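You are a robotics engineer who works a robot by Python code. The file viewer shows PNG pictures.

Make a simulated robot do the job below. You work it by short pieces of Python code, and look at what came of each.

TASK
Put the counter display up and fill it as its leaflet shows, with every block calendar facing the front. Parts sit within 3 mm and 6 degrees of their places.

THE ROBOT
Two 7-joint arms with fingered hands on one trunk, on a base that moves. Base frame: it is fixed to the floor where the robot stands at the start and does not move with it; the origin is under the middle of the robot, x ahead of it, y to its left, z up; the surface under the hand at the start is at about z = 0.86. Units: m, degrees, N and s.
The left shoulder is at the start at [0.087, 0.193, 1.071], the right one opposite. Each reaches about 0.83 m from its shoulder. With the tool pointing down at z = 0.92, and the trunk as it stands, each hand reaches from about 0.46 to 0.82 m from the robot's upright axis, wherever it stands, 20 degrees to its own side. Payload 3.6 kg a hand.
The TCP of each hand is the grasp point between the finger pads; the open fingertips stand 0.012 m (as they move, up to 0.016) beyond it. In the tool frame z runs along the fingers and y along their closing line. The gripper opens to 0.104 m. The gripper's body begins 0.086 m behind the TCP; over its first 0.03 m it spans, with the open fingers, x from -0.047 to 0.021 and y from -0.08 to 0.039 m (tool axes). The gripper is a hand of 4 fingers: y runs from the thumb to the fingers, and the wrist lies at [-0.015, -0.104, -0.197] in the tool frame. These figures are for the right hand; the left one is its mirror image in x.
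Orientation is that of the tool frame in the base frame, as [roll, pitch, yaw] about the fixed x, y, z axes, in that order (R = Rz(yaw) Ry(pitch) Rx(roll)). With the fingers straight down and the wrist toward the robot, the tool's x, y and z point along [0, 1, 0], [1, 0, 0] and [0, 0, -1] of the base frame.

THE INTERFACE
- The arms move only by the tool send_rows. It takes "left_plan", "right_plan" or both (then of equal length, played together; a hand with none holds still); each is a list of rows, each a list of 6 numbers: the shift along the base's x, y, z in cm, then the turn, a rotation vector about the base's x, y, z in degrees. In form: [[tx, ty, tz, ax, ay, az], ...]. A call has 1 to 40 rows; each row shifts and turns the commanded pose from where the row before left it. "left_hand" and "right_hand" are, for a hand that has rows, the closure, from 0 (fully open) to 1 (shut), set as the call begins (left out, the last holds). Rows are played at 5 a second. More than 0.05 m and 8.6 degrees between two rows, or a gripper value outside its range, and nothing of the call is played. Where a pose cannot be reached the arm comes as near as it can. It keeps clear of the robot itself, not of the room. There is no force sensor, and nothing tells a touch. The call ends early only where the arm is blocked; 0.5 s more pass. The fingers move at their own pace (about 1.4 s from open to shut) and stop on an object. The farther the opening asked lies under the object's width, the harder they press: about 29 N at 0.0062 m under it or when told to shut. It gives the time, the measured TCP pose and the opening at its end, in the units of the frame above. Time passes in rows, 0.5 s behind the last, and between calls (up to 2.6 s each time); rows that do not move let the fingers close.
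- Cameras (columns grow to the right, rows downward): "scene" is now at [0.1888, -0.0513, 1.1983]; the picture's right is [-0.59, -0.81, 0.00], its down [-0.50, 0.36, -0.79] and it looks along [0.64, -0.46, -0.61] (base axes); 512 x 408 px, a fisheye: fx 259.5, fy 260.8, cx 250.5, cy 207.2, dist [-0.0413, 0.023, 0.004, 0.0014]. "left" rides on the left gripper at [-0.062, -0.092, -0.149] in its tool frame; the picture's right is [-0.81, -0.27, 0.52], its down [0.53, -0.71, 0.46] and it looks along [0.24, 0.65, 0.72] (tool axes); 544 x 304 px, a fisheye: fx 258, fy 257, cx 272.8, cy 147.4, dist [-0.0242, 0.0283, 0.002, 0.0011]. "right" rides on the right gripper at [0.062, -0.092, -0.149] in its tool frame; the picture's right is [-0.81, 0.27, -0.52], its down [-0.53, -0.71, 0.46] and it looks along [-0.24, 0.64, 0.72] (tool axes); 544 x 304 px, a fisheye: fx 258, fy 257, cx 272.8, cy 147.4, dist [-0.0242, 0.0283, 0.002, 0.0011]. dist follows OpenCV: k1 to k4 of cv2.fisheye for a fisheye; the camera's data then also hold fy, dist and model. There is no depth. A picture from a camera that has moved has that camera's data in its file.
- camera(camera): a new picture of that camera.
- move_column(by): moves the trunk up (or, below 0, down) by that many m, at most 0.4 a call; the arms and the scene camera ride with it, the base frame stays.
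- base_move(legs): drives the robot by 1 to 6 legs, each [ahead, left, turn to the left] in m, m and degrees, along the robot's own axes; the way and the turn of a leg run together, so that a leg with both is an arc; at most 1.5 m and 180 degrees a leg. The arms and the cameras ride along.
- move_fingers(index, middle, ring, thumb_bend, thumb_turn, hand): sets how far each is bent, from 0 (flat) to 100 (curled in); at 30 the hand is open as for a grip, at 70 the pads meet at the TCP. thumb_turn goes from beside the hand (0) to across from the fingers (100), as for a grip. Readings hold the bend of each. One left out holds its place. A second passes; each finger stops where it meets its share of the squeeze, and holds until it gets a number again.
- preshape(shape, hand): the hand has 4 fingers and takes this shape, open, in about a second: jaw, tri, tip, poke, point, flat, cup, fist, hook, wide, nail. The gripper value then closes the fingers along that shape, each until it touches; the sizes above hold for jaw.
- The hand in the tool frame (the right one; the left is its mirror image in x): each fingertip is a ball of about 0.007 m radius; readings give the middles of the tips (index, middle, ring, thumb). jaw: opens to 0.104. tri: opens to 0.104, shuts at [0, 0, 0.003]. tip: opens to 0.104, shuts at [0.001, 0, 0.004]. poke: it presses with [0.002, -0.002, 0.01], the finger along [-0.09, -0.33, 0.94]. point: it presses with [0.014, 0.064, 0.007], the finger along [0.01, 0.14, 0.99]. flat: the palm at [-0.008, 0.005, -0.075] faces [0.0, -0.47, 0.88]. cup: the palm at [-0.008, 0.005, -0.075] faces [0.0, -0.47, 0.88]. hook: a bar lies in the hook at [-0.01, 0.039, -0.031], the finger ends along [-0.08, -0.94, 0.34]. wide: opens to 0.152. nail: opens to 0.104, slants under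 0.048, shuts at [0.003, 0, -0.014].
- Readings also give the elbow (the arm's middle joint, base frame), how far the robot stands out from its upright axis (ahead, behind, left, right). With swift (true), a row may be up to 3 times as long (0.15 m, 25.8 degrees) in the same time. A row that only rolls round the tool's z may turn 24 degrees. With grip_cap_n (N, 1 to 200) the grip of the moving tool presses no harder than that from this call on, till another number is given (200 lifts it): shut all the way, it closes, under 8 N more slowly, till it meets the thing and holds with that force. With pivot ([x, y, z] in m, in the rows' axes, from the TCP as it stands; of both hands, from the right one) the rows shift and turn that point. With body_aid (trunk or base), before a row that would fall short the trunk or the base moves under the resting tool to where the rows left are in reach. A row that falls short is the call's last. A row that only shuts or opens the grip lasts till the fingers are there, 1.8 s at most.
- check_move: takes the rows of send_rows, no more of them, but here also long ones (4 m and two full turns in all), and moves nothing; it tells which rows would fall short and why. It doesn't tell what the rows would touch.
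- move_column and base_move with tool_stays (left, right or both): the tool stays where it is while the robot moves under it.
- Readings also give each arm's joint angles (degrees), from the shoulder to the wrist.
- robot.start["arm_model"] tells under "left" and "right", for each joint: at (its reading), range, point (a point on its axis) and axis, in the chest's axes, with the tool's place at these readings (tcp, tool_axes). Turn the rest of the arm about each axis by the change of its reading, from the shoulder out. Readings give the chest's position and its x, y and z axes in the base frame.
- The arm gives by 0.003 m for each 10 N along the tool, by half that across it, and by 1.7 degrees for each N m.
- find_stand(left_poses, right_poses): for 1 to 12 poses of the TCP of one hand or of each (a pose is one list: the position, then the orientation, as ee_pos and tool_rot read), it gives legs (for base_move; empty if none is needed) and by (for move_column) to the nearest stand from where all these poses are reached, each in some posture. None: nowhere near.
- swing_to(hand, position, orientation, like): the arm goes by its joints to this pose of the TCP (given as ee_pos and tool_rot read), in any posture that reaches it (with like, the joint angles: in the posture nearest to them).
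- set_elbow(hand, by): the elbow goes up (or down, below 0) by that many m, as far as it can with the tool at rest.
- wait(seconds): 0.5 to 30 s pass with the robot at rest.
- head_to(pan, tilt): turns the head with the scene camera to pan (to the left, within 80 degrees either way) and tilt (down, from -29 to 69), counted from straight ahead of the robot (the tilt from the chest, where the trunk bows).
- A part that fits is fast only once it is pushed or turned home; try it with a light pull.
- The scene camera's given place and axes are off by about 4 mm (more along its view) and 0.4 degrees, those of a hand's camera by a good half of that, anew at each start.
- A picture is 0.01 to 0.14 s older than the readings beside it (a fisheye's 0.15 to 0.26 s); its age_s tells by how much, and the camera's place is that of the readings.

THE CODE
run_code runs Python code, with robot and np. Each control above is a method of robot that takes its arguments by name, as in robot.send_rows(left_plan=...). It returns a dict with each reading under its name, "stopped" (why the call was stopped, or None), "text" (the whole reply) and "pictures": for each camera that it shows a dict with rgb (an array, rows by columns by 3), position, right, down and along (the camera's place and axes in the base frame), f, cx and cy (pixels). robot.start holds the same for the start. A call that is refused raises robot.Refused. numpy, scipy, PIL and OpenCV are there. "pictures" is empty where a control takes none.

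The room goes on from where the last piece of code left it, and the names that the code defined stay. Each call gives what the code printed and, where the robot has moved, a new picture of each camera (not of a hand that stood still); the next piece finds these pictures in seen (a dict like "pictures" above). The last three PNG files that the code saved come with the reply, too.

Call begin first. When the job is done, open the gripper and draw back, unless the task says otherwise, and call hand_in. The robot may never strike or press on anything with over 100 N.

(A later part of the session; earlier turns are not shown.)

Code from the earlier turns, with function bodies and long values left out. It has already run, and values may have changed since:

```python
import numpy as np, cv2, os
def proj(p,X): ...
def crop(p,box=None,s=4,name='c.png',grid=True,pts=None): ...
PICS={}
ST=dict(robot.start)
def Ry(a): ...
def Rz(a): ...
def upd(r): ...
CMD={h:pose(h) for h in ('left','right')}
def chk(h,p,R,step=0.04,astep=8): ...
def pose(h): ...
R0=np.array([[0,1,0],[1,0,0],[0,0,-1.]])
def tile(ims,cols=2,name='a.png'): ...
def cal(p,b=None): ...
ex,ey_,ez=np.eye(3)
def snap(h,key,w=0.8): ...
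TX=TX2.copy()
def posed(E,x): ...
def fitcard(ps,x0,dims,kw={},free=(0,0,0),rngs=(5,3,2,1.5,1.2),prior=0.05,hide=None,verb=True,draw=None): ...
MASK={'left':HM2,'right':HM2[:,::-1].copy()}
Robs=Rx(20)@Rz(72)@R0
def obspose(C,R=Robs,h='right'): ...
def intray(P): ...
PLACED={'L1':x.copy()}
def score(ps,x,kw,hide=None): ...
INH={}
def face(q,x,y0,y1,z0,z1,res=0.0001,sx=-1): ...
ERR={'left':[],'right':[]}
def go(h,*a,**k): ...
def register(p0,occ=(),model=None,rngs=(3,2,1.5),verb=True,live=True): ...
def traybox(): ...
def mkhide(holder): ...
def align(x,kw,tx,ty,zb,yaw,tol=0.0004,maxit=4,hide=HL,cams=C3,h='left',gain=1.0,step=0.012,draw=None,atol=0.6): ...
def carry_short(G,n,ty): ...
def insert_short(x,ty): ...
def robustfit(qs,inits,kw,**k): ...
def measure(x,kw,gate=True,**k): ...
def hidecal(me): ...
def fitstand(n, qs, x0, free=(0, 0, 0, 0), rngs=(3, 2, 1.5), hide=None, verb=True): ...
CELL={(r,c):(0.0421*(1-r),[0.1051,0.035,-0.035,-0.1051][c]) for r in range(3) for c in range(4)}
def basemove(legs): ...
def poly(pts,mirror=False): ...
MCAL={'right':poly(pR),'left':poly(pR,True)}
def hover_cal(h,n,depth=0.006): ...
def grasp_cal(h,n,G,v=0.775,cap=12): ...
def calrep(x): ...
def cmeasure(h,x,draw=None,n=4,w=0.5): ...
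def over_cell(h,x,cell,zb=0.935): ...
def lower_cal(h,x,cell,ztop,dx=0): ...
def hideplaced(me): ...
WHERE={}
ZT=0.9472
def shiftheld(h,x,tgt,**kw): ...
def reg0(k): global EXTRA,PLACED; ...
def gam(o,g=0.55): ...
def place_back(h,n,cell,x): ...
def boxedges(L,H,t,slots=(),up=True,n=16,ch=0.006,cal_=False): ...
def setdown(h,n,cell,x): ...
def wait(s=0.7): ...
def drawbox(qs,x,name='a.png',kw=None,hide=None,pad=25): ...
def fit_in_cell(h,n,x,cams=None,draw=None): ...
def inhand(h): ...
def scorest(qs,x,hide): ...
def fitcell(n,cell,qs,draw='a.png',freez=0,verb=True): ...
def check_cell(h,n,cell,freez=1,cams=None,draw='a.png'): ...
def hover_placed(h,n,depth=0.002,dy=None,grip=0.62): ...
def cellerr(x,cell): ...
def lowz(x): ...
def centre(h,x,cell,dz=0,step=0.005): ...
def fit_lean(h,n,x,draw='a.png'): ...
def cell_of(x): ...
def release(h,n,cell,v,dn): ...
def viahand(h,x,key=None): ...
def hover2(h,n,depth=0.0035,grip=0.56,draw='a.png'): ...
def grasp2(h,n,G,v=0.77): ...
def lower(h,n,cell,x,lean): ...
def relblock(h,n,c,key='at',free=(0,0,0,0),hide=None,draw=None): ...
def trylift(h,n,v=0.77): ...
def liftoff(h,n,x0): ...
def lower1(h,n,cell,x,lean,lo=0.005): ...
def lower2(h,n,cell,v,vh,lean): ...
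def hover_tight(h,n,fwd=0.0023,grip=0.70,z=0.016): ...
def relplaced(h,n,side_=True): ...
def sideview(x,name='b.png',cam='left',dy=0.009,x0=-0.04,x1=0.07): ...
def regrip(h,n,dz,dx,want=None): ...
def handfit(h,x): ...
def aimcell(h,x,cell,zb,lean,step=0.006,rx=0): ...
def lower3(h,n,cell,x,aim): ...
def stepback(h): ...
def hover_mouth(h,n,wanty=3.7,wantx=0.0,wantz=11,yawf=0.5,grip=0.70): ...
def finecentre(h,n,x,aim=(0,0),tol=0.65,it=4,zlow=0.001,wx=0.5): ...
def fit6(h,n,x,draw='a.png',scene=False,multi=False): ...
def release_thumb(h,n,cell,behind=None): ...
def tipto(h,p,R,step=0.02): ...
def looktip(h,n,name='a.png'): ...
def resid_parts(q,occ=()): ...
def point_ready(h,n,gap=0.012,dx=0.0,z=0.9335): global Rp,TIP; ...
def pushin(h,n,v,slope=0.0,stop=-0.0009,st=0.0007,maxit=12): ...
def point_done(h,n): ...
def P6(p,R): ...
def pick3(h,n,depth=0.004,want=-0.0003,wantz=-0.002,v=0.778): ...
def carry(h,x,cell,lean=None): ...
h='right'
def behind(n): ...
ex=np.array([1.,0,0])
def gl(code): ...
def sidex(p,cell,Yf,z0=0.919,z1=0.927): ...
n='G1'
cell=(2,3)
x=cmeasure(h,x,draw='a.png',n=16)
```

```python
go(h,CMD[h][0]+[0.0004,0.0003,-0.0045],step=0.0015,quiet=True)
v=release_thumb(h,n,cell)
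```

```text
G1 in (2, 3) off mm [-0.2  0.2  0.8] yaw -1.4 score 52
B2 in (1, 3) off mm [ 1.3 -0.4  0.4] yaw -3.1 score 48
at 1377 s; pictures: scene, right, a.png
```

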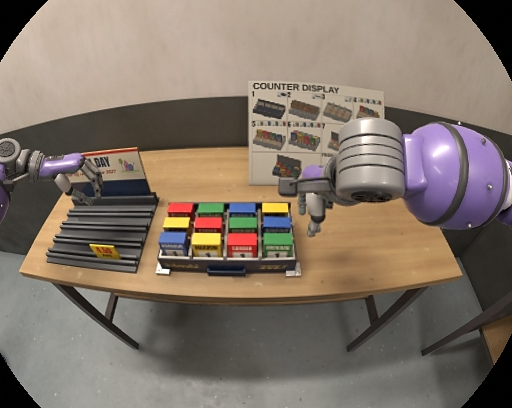

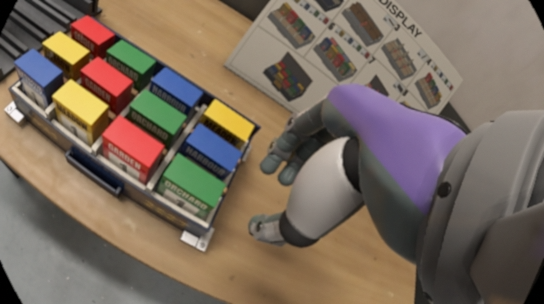

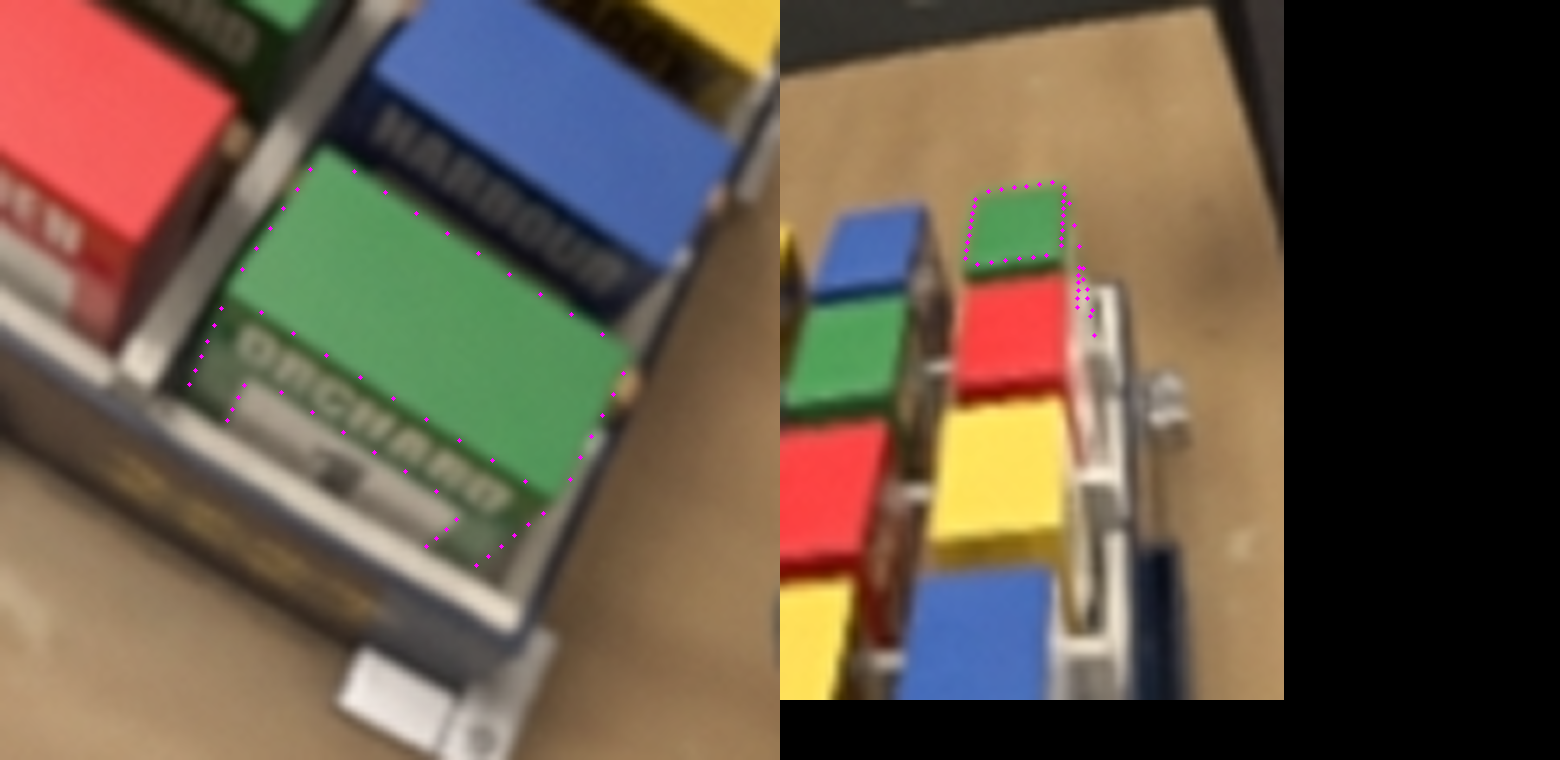

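```python
keys=[]
go(h,np.r_[CMD[h][0][:2],1.05],quiet=True)
for i,(P_,R_) in enumerate([([0.47,-0.03,1.03],R0),([0.47,0.06,1.03],R0),([0.47,0.14,1.03],R0),([0.50,0.0,1.08],Ry(8)@R0),(obspose([0.45,-0.13,1.13]),Robs)]):
    t_=chk(h,P_,R_)
    if not t_.startswith('every'): print(i,t_[:200]); continue
    go(h,P_,R_,quiet=True); snap(h,'sv%d'%i,0.6); keys.append('sv%d'%i)
snap('left','svl',0); snap('scene','svs',0); keys+=['svl','svs']
def survey(keys):
    qs=[register(PICS[k],[],live=False) for k in keys]; print()
    for k,c in sorted(WHERE.items(),key=lambda a:a[1]):
        hide0=hideplaced(k)
        v=fitstand(k,qs,PLACED[k],free=(1,0,0,0),rngs=(2,1.5,1.2),hide=hide0,verb=False); PLACED[k]=v
        print(k,c,np.round((intray(v[:3])[0]-[*CELL[c],ZT])*1000,1),'yaw %.1f'%(v[5]-TX[2]))
    return qs
qs=survey(keys)
tile([crop(PICS[k],s=1.7,name=None,grid=False) for k in keys[:6]],cols=2,name='a.png')
```

```text
[r 113 0.23 0.6] [r 116 0.25 1.0] [r 95 0.18 1.5] [r 157 0.19 0.6] [r 114 0.18 1.5] [l 96 0.29 0.3] [s 124 0.27 0.7] 
R1 (0, 0) [ 1.3 -0.1  0.3] yaw -2.0
G2 (0, 1) [0.  0.6 0.2] yaw 1.5
B1 (0, 2) [0.4 1.8 0.2] yaw -0.6
Y3 (0, 3) [1.1 0.9 0.2] yaw -1.0
Y2 (1, 0) [-0.6 -0.3  0.5] yaw 1.1
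R2 (1, 1) [-0.1  1.6  0.3] yaw -0.9
G3 (1, 2) [ 0.3 -0.7  0.3] yaw 0.1
B2 (1, 3) [ 1.  -0.2  0.3] yaw -2.9
B3 (2, 0) [0.9 1.1 0.2] yaw -0.6
Y1 (2, 1) [-0.1  0.4  0.3] yaw 0.8
R3 (2, 2) [-1.2  0.   0.1] yaw -0.3
G1 (2, 3) [-0.5  0.5  0.3] yaw -1.7
at 1389 s; pictures: scene, right, a.png
```

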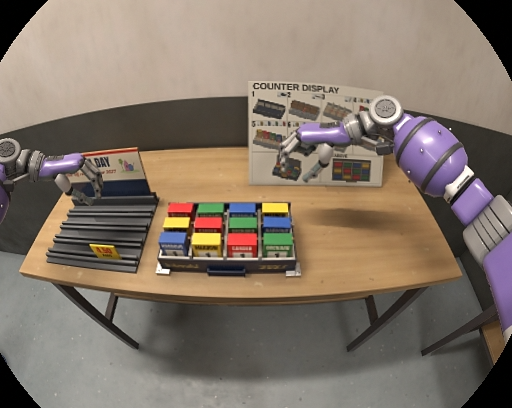

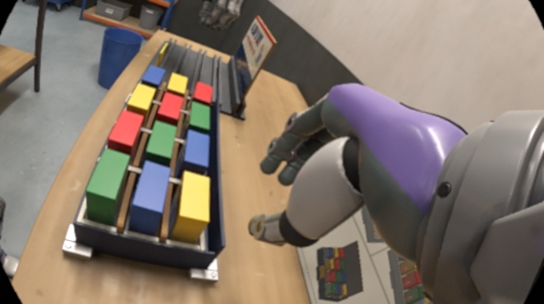

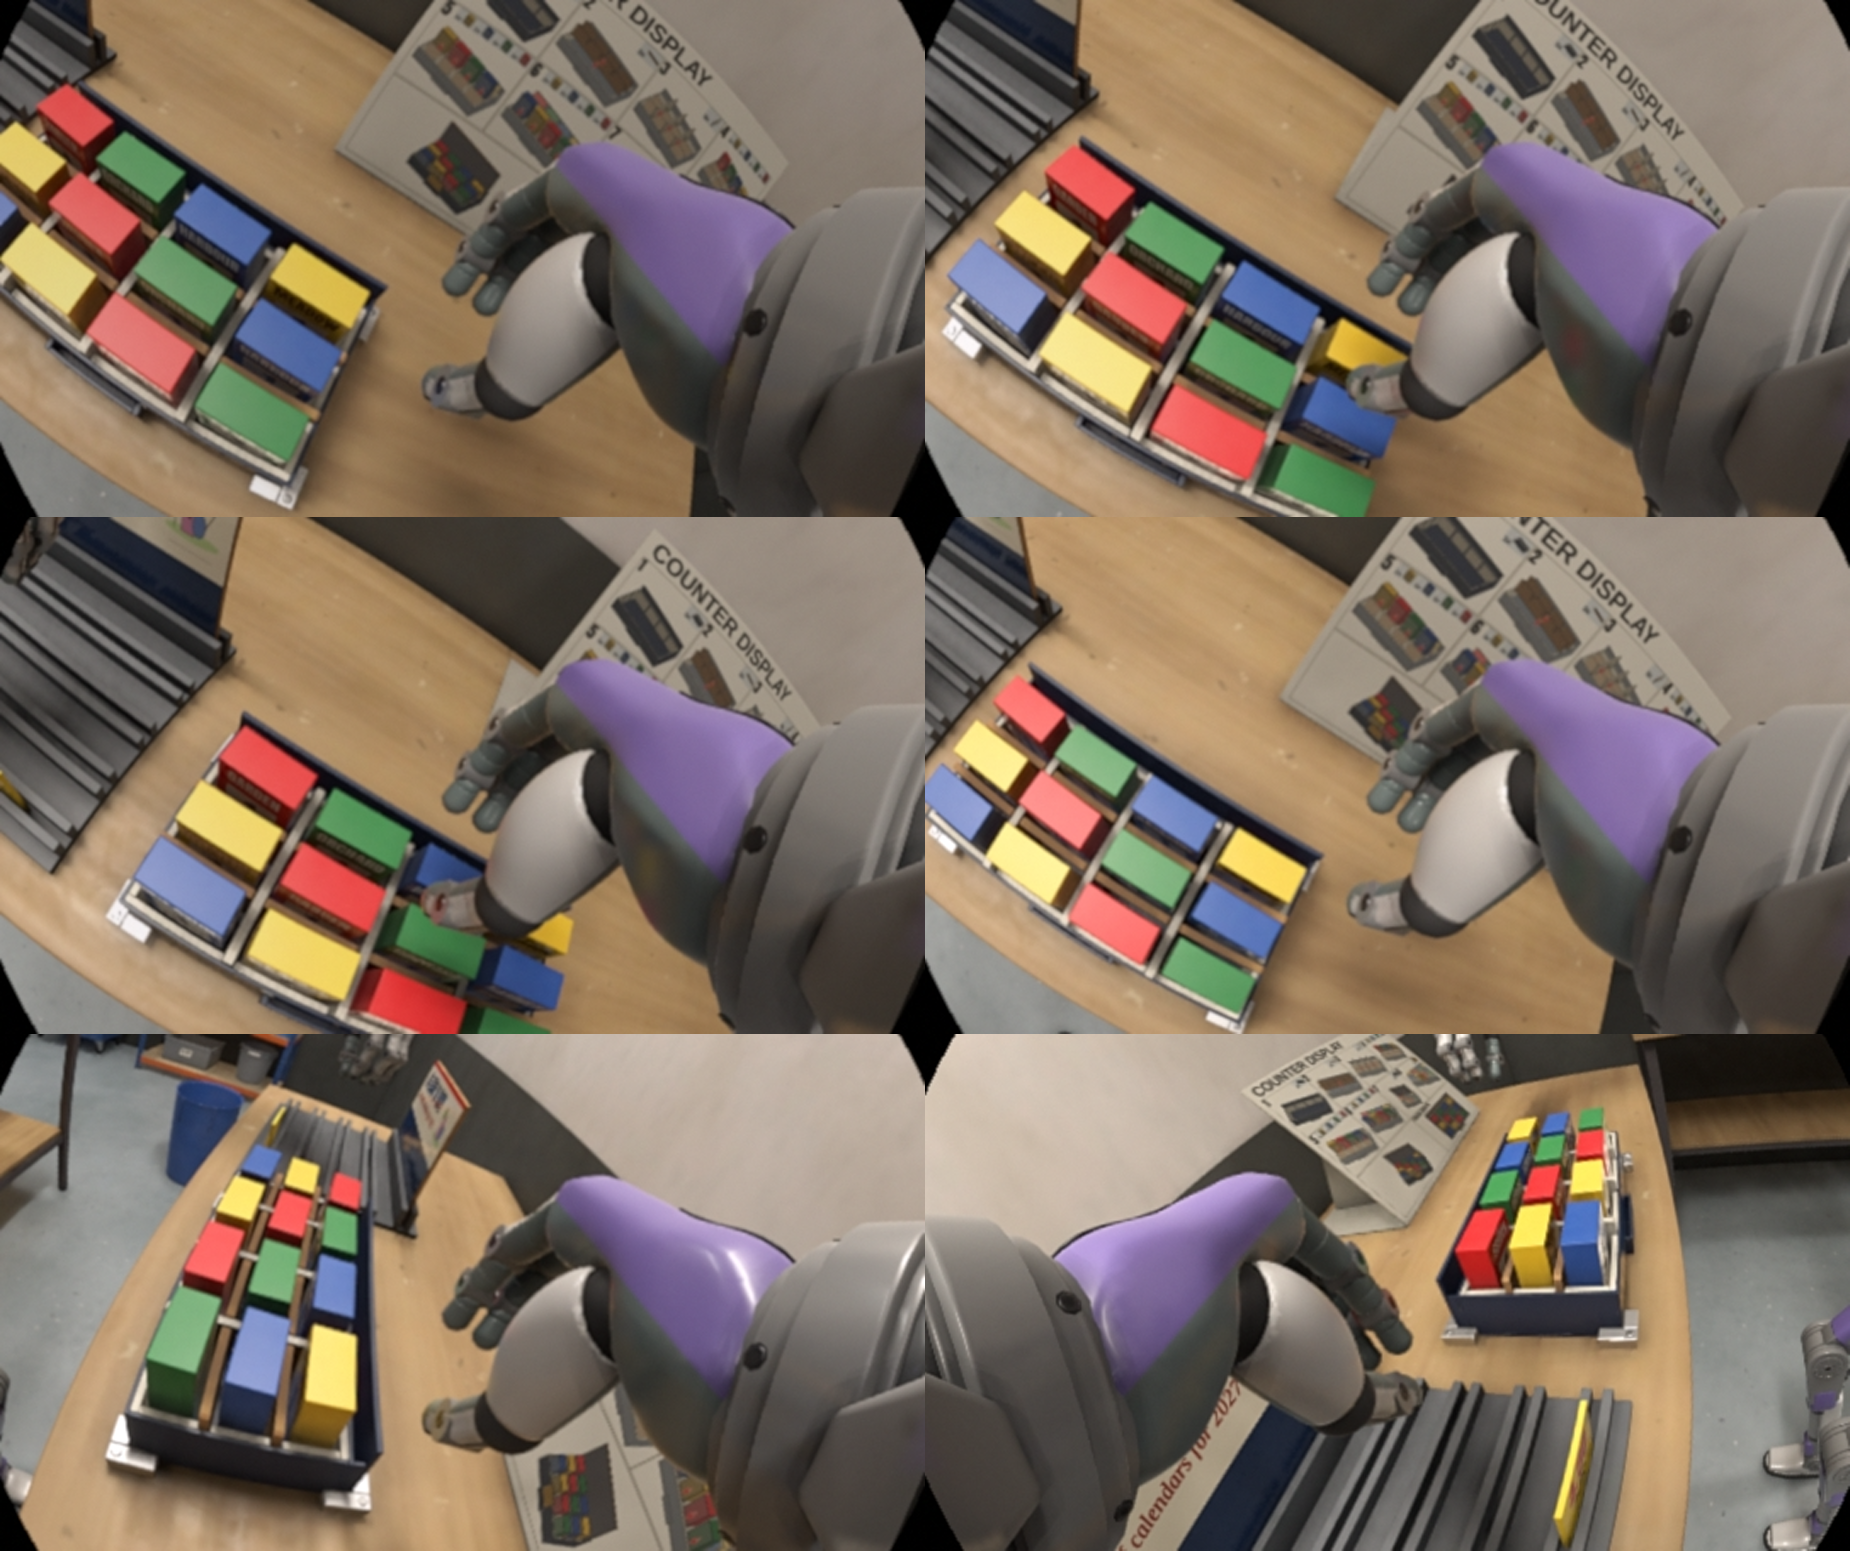

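```python
h='left'
print(CMD['left'],ST['left_joint angles'])
go(h,CMD[h][0]+[-0.03,0,0.09],quiet=True)
t_=chk(h,[0.45,0.50,1.10],R0); print(t_[:300])
assert t_.startswith('every')
go(h,[0.45,0.50,1.10],R0); print(ST['left_joint angles'])
upd(robot.preshape(shape='tri',hand=h)); go(h,grip=0.7,cap=200,extra=3,quiet=True); MASK['left']=MCAL['left']
upd(robot.head_to(pan=25,tilt=35)); snap('scene','hs0',0.8); snap('left','hl0',0); snap('right','hr0',0)
tile([crop(PICS[k],s=1.8,name=None,grid=False) for k in ('hl0','hr0','hs0')],cols=2,name='a.png')
```

```text
(array([0.4627, 0.4305, 1.0136]), array([[ 0.8192,  0.5736,  0.    ],
       [ 0.539 , -0.7698, -0.342 ],
       [-0.1962,  0.2802, -0.9397]])) [73.7, 62.9, -38.8, 68.2, 119.8, -77.3, -57.5]
every row is in reach
left fingertips at the last pose, as now bent (base frame): [[0.676, 0.023, 1.096], [0.689, 0.035, 1.096], [0.7, 0.046, 1.1], [0.663, 0.045, 1.097]]
left at [0.4501 0.5006 1.1   ] err mm [0.1 0.6 0. ] deg [-0.1 -0.   0.2] w 0.0102 t 1392.6
[86.5, 78.4, -45.5, 98.8, 76.5, -73.7, 17.5]
at 1398 s; pictures: scene, left, a.png
```

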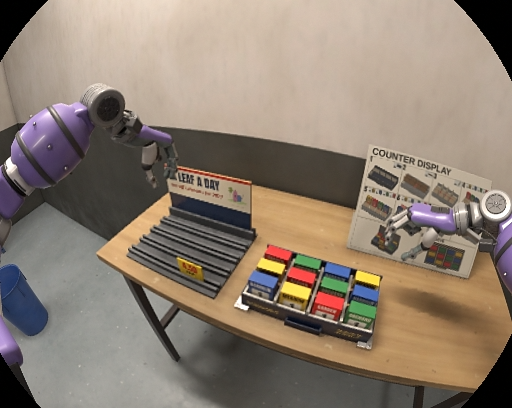

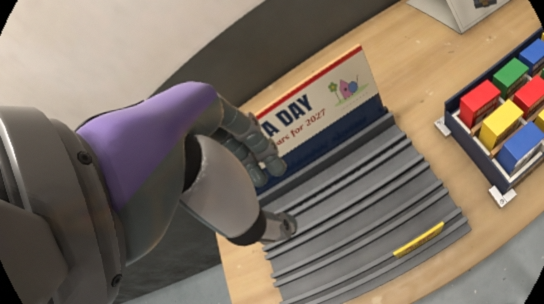

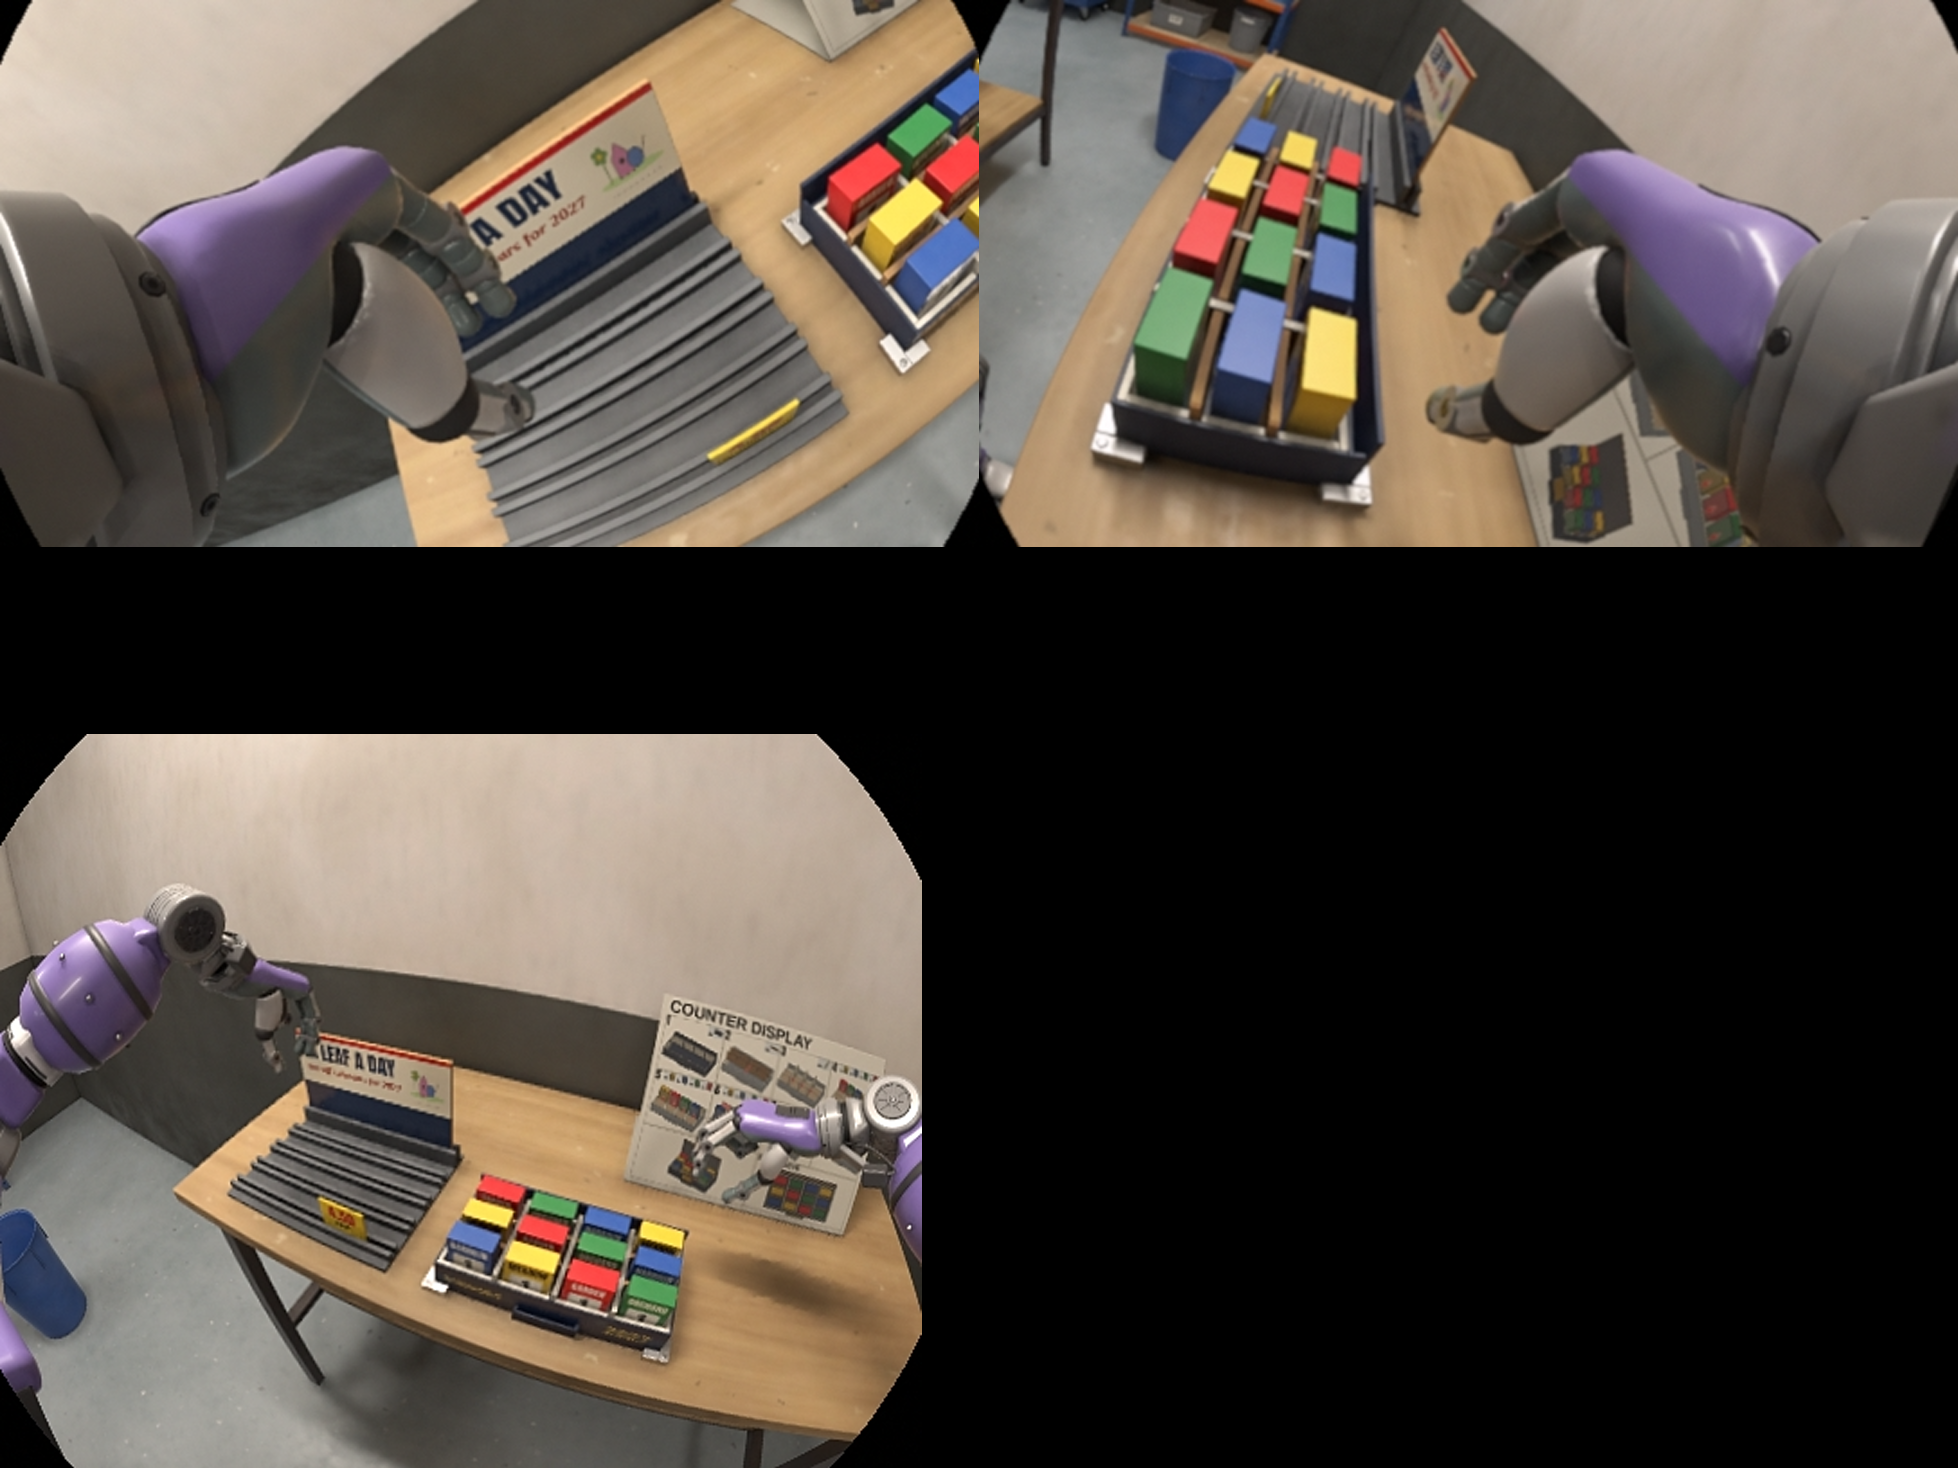

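```python
hk=['hl0']
for i,(P_,R_) in enumerate([([0.47,0.62,1.10],R0),([0.45,0.72,1.08],R0),([0.58,0.72,1.13],R0),([0.60,0.55,1.13],R0)]):
    t_=chk(h,P_,R_)
    if not t_.startswith('every'): print(i,t_[:300]); continue
    go(h,P_,R_,quiet=True); snap(h,'hl%d'%(i+1),0.6); hk.append('hl%d'%(i+1))
snap('scene','hs1',0)
tile([crop(PICS[k],s=1.8,name=None,grid=False) for k in hk[1:]],cols=2,name='a.png')
```

```text
2 left hand would fall short: row 1, 2, 3, 4 (row 1: the arm is stretched; short by 0.011 m and 0.0 degrees; no clear posture reaches the last pose from here; it does with the base 0.2 m ahead and 0.0 to the left; with body_aid the robot looks for a place from which the rows are in reach)
left fingert
at 1404 s; pictures: scene, left, a.png
```

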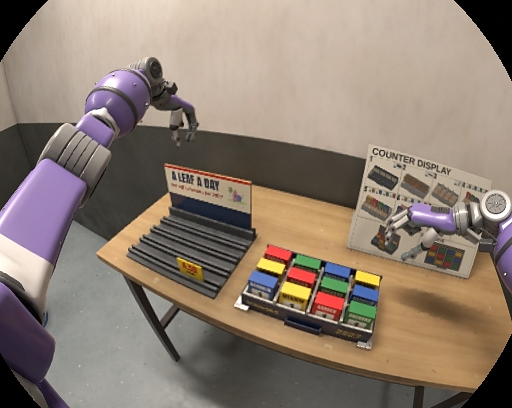

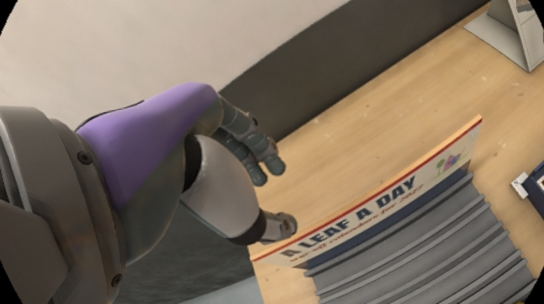

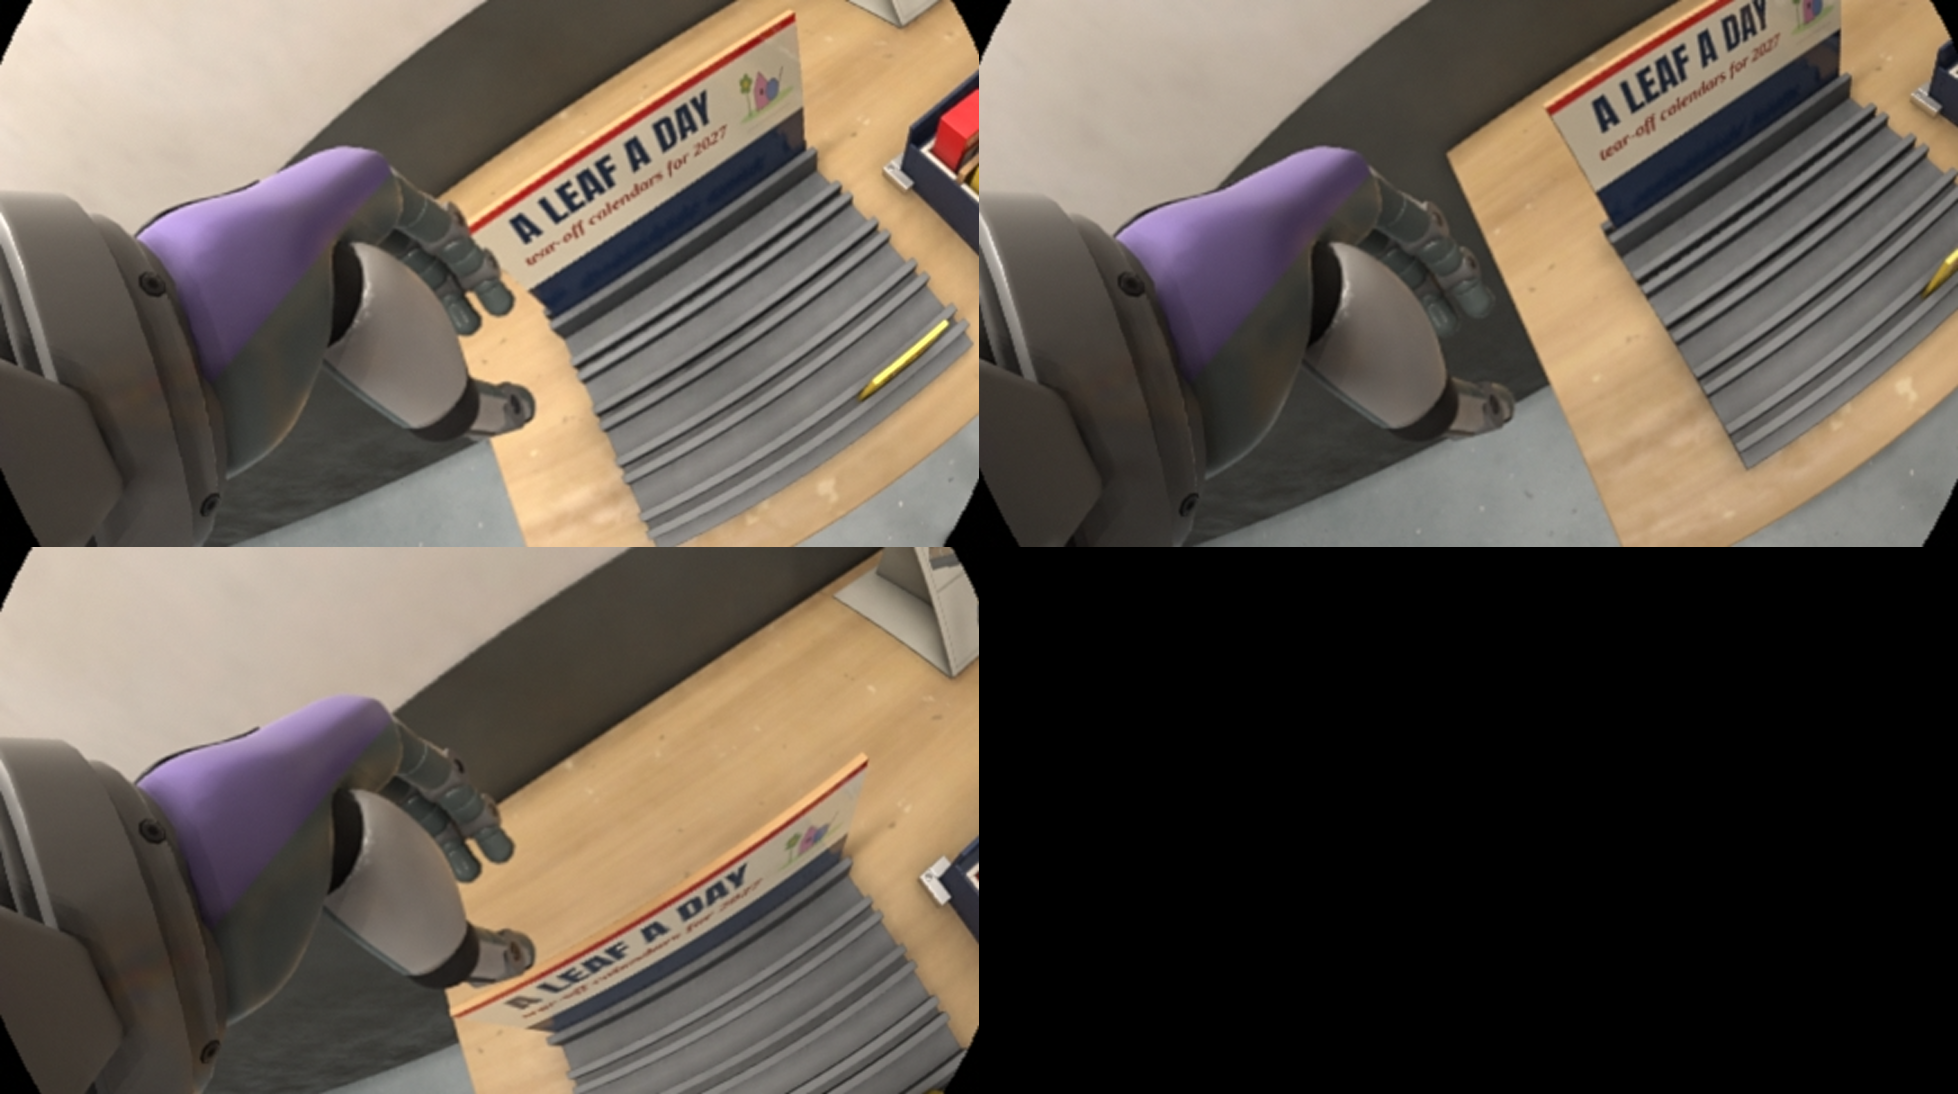

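```python
hx=np.array([0.5965,0.497,1.043,0,0,0.56,0.139,0.18,0.005])
ims=[face(cal(PICS[k]),hx,-0.155,0.155,-0.19,0.015,res=0.0005) for k in hk+['hs1','hr0']]
tile(ims,cols=3,name='a.png')
```

```text
at 1404 s; pictures: a.png
```

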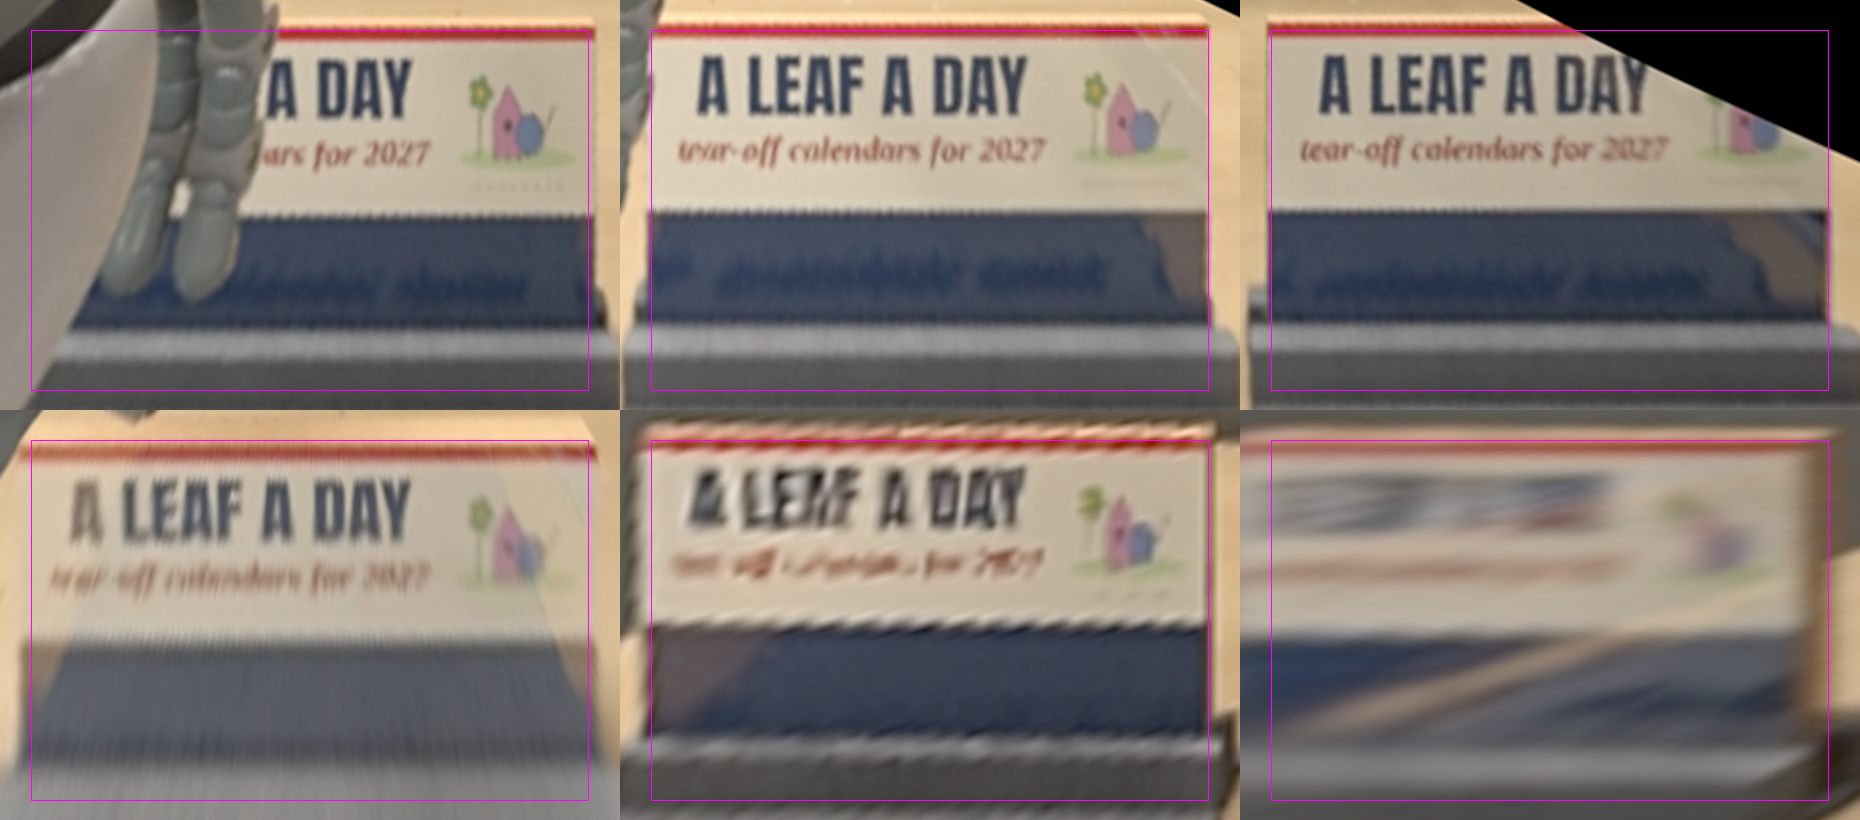

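```python
_be_old2=boxedges
HB={'d1':0.094,'d2':0.0075}
def boxedges(L,H,t,slots=(),up=True,n=16,ch=0.006,cal_=False,hdr=False,prc=False):
    if not (hdr or prc): return _be_old2(L,H,t,slots,up,n,ch,cal_)
    out=[]
    def sg(A,B,f1,f2,n):
        A=np.array(A,float);B=np.array(B,float); T=(B-A)/np.linalg.norm(B-A)
        for s in (np.arange(n)+1)/(n+1): out.append(np.r_[A+(B-A)*s,T,0,0,0,f1,f2])
    k=1 if hdr else 0.5
    for s in (-1,1):
        sg([s*t/2,-L,0],[s*t/2,L,0],s*ex,ez,int((20 if s<0 else 10)*k)); sg([s*t/2,-L,-H],[s*t/2,L,-H],s*ex,-ez,int(20*k))
        for e in (-1,1): sg([s*t/2,e*L,0],[s*t/2,e*L,-H],s*ex,e*ey_,int(20*k))
    if hdr: sg([-t/2,-L,-HB['d1']],[-t/2,L,-HB['d1']],-ex,-ex,20)
    return np.array(out)
HK={'hdr':True}
def hide_rack(p,P):
    bad=P[:,2]<0.905
    return bad
qs=[cal(PICS[k]) for k in hk]+[register(PICS[k],[],live=False) for k in ('hs1','hr0')]
for d1 in (0.092,0.094,0.096):
    HB['d1']=d1; hx=np.array([0.5925,0.497,1.049,0,0,0.56,0.139,0.185,0.005])
    hx=fitcard(qs,hx,hx[6:],HK,free=(1,0,0),hide=hide_rack,rngs=(4,3,2,1.5),draw='a.png' if d1==0.094 else None); print(d1,hx,score(qs,hx,HK,hide_rack))
```

```text
[s 121 0.26 0.2] [r 109 0.16 1.4] 42/1.05 45/0.28 69/0.38 69/0.53 94/0.70 81/0.72 sd [0.1  0.12 0.14] [0.06 0.06 0.04]
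0.092 [0.5936 0.4969 1.0489 0.0257 0.0155 0.4899 0.1421 0.185  0.005 ] 191.84616500236118
44/0.47 55/0.80 70/0.97 68/0.34 95/0.47 82/0.62 sd [0.1  0.12 0.12] [0.06 0.06 0.04]
0.094 [ 0.5935  0.4968  1.0492  0.0851 -0.2453  0.5193  0.142   0.185   0.005 ] 197.0447896565925
44/0.44 63/0.41 72/0.86 68/0.41 94/0.53 84/0.51 sd [0.09 0.11 0.11] [0.06 0.06 0.04]
0.096 [ 0.5931  0.497   1.0498 -0.0241 -0.7018  0.5341  0.1421  0.185   0.005 ] 204.9115822021082
at 1404 s; pictures: none, as the robot has not moved
```

```python
ims=[face(q,hx,-0.155,0.155,-0.16,0.015,res=0.00035) for q in qs]
tile(ims,cols=2,name='a.png')
```

```text
at 1404 s; pictures: a.png
```

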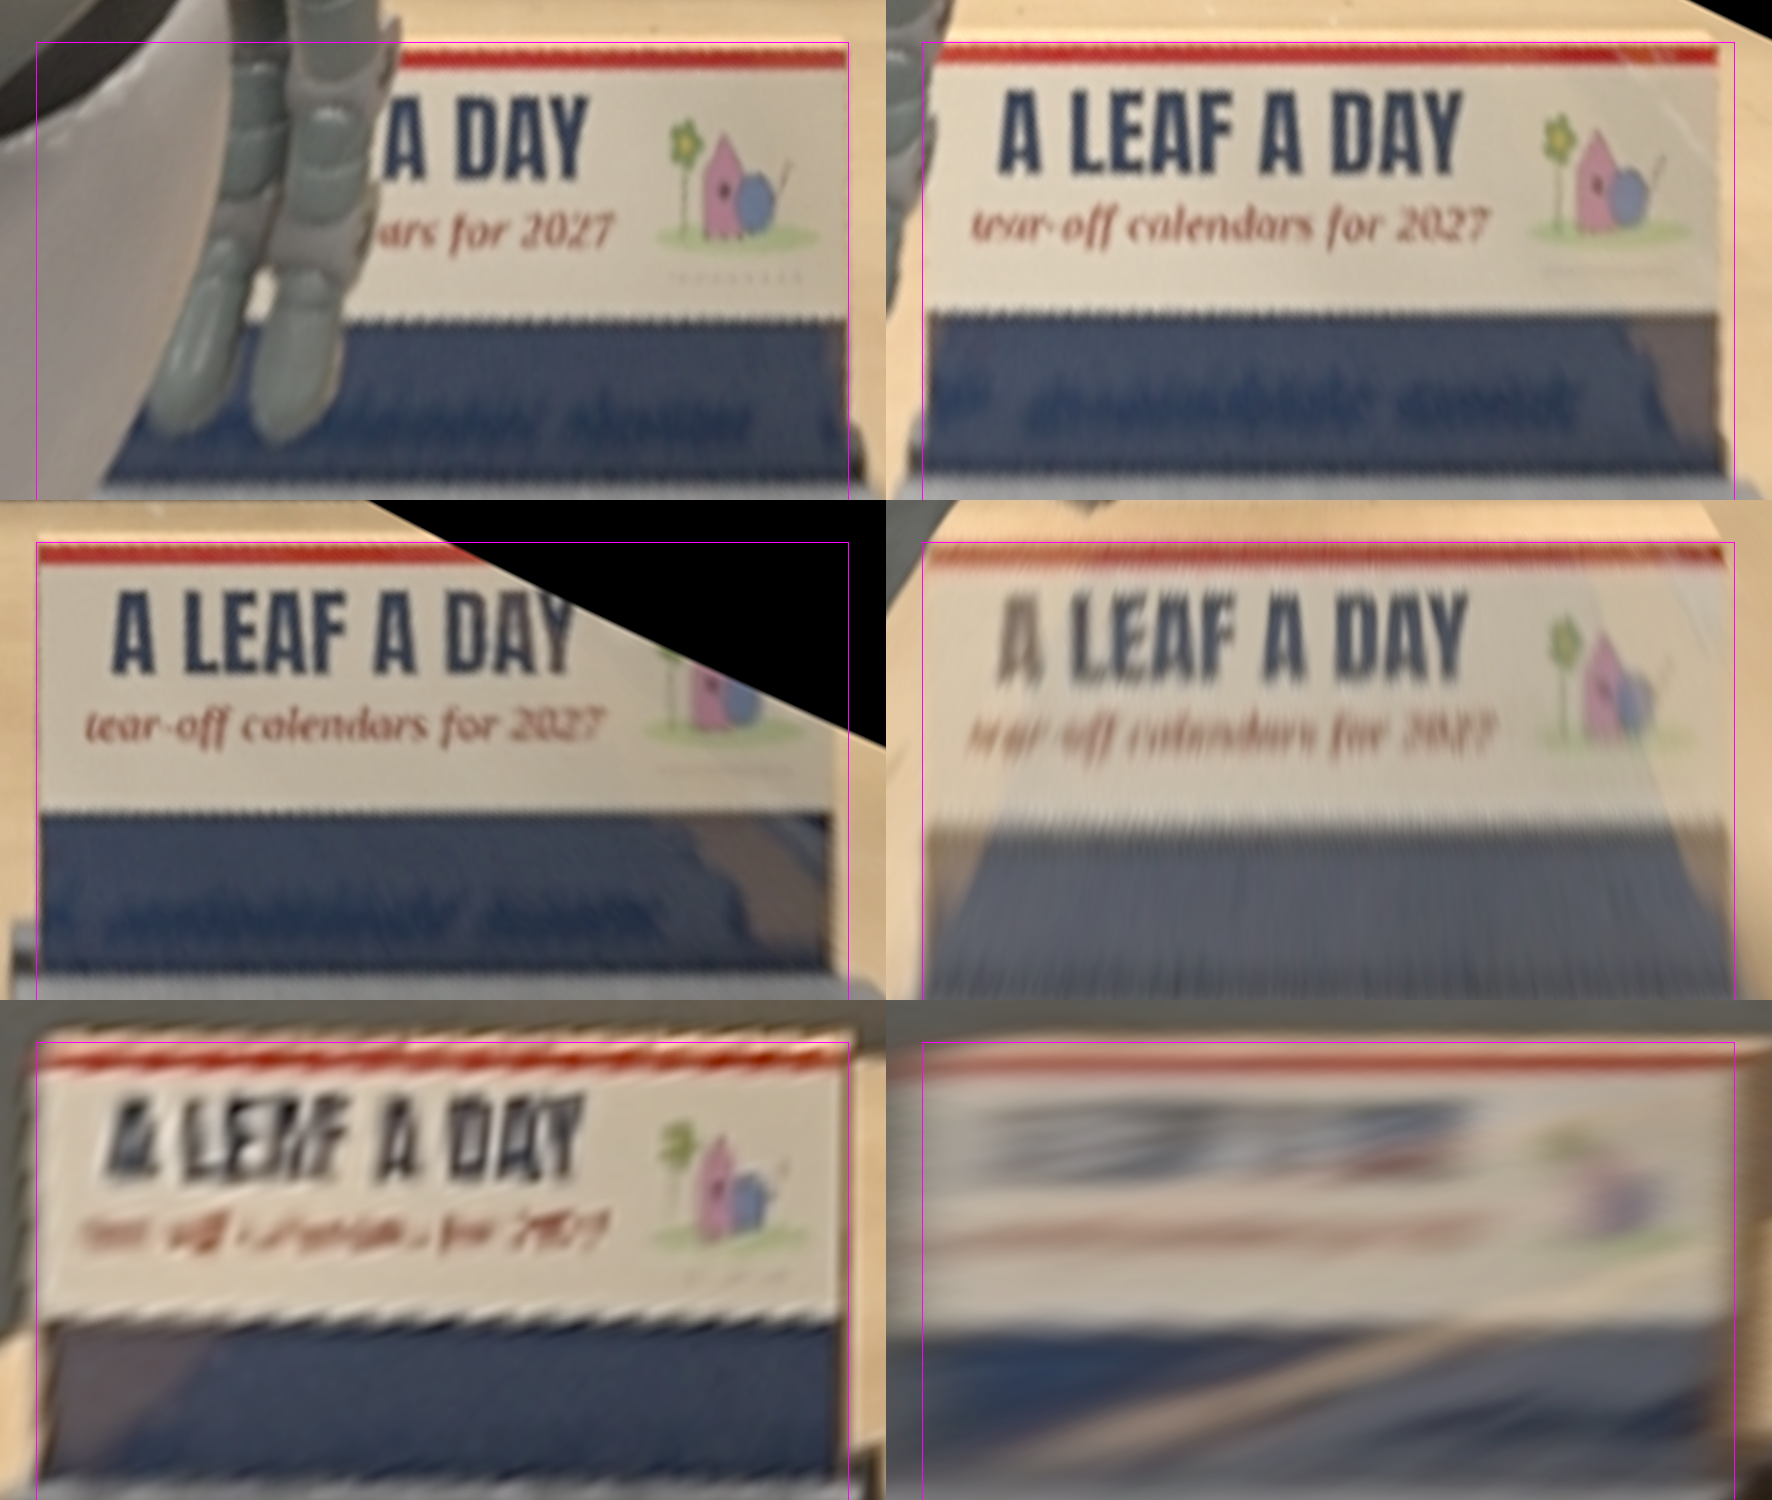

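```python
hx=np.array([0.594,0.4975,1.048,0,0,0.52,0.139,0.184,0.005]); HB['d1']=0.0945
Rg=Rz(hx[5])@R0
print(chk(h,hx[:3]+[0,0,-0.012],Rg)[:200])
go(h,hx[:3]+[0,0,0.06],Rg,grip=0.72,quiet=True); go(h,hx[:3]+[0,0,0.04],quiet=True); go(h,hx[:3]+[0,0,0.025],step=0.008)
print(np.round(np.array(ERR[h][-4:])*[1e3,1e3,1e3,1,1,1],1), ST['left_fingertips'])
# right hand looks along the header from its right end
Pobs=obspose([0.56,0.0,1.15]); print(Pobs, chk('right',Pobs,Robs)[:200])
snap(h,'hg0',0.6); snap('scene','hgs',0)
crop(PICS['hg0'],s=3,name='a.png',grid=False,pts=proj(cal(PICS['hg0']),posed(boxedges(*hx[6:],**HK),hx)[0]));
```

```text
every row is in reach
left fingertips at the last pose, as now bent (base frame): [[0.78, -0.09, 1.031], [0.794, -0.078, 1.031], [0.783, -0.045, 1.09], [0.754, -0.051, 1.032]]
left at [0.5932 0.5    1.0705] err mm [-0.8  2.5 -2.5] deg [ 0.1  0.2 -0. ] w 0.0281 t 1406.8
[[-0.3  1.8  1.6  0.1 -0.   0. ]
 [-1.8  1.9 -3.6  0.1  0.1 -0. ]
 [-0.   1.  -1.7  0.1  0.2 -0. ]
 [-0.8  2.5 -2.5  0.1  0.2 -0. ]] [[-0.0091, 0.0211, 0.0046], [0.0087, 0.0214, 0.0036], [0.0255, -0.0065, -0.0555], [-0.0001, -0.0226, 0.0029]]
[0.6472 0.1151 1.035 ] right hand would fall short: row 4, 5 (row 4: the arm is stretched; short by 0.014 m and 0.0 degrees; no clear posture reaches the last pose from here; it does with the base 0.1 m ahead and 0.0 to the
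at 1407 s; pictures: scene, left, a.png
```

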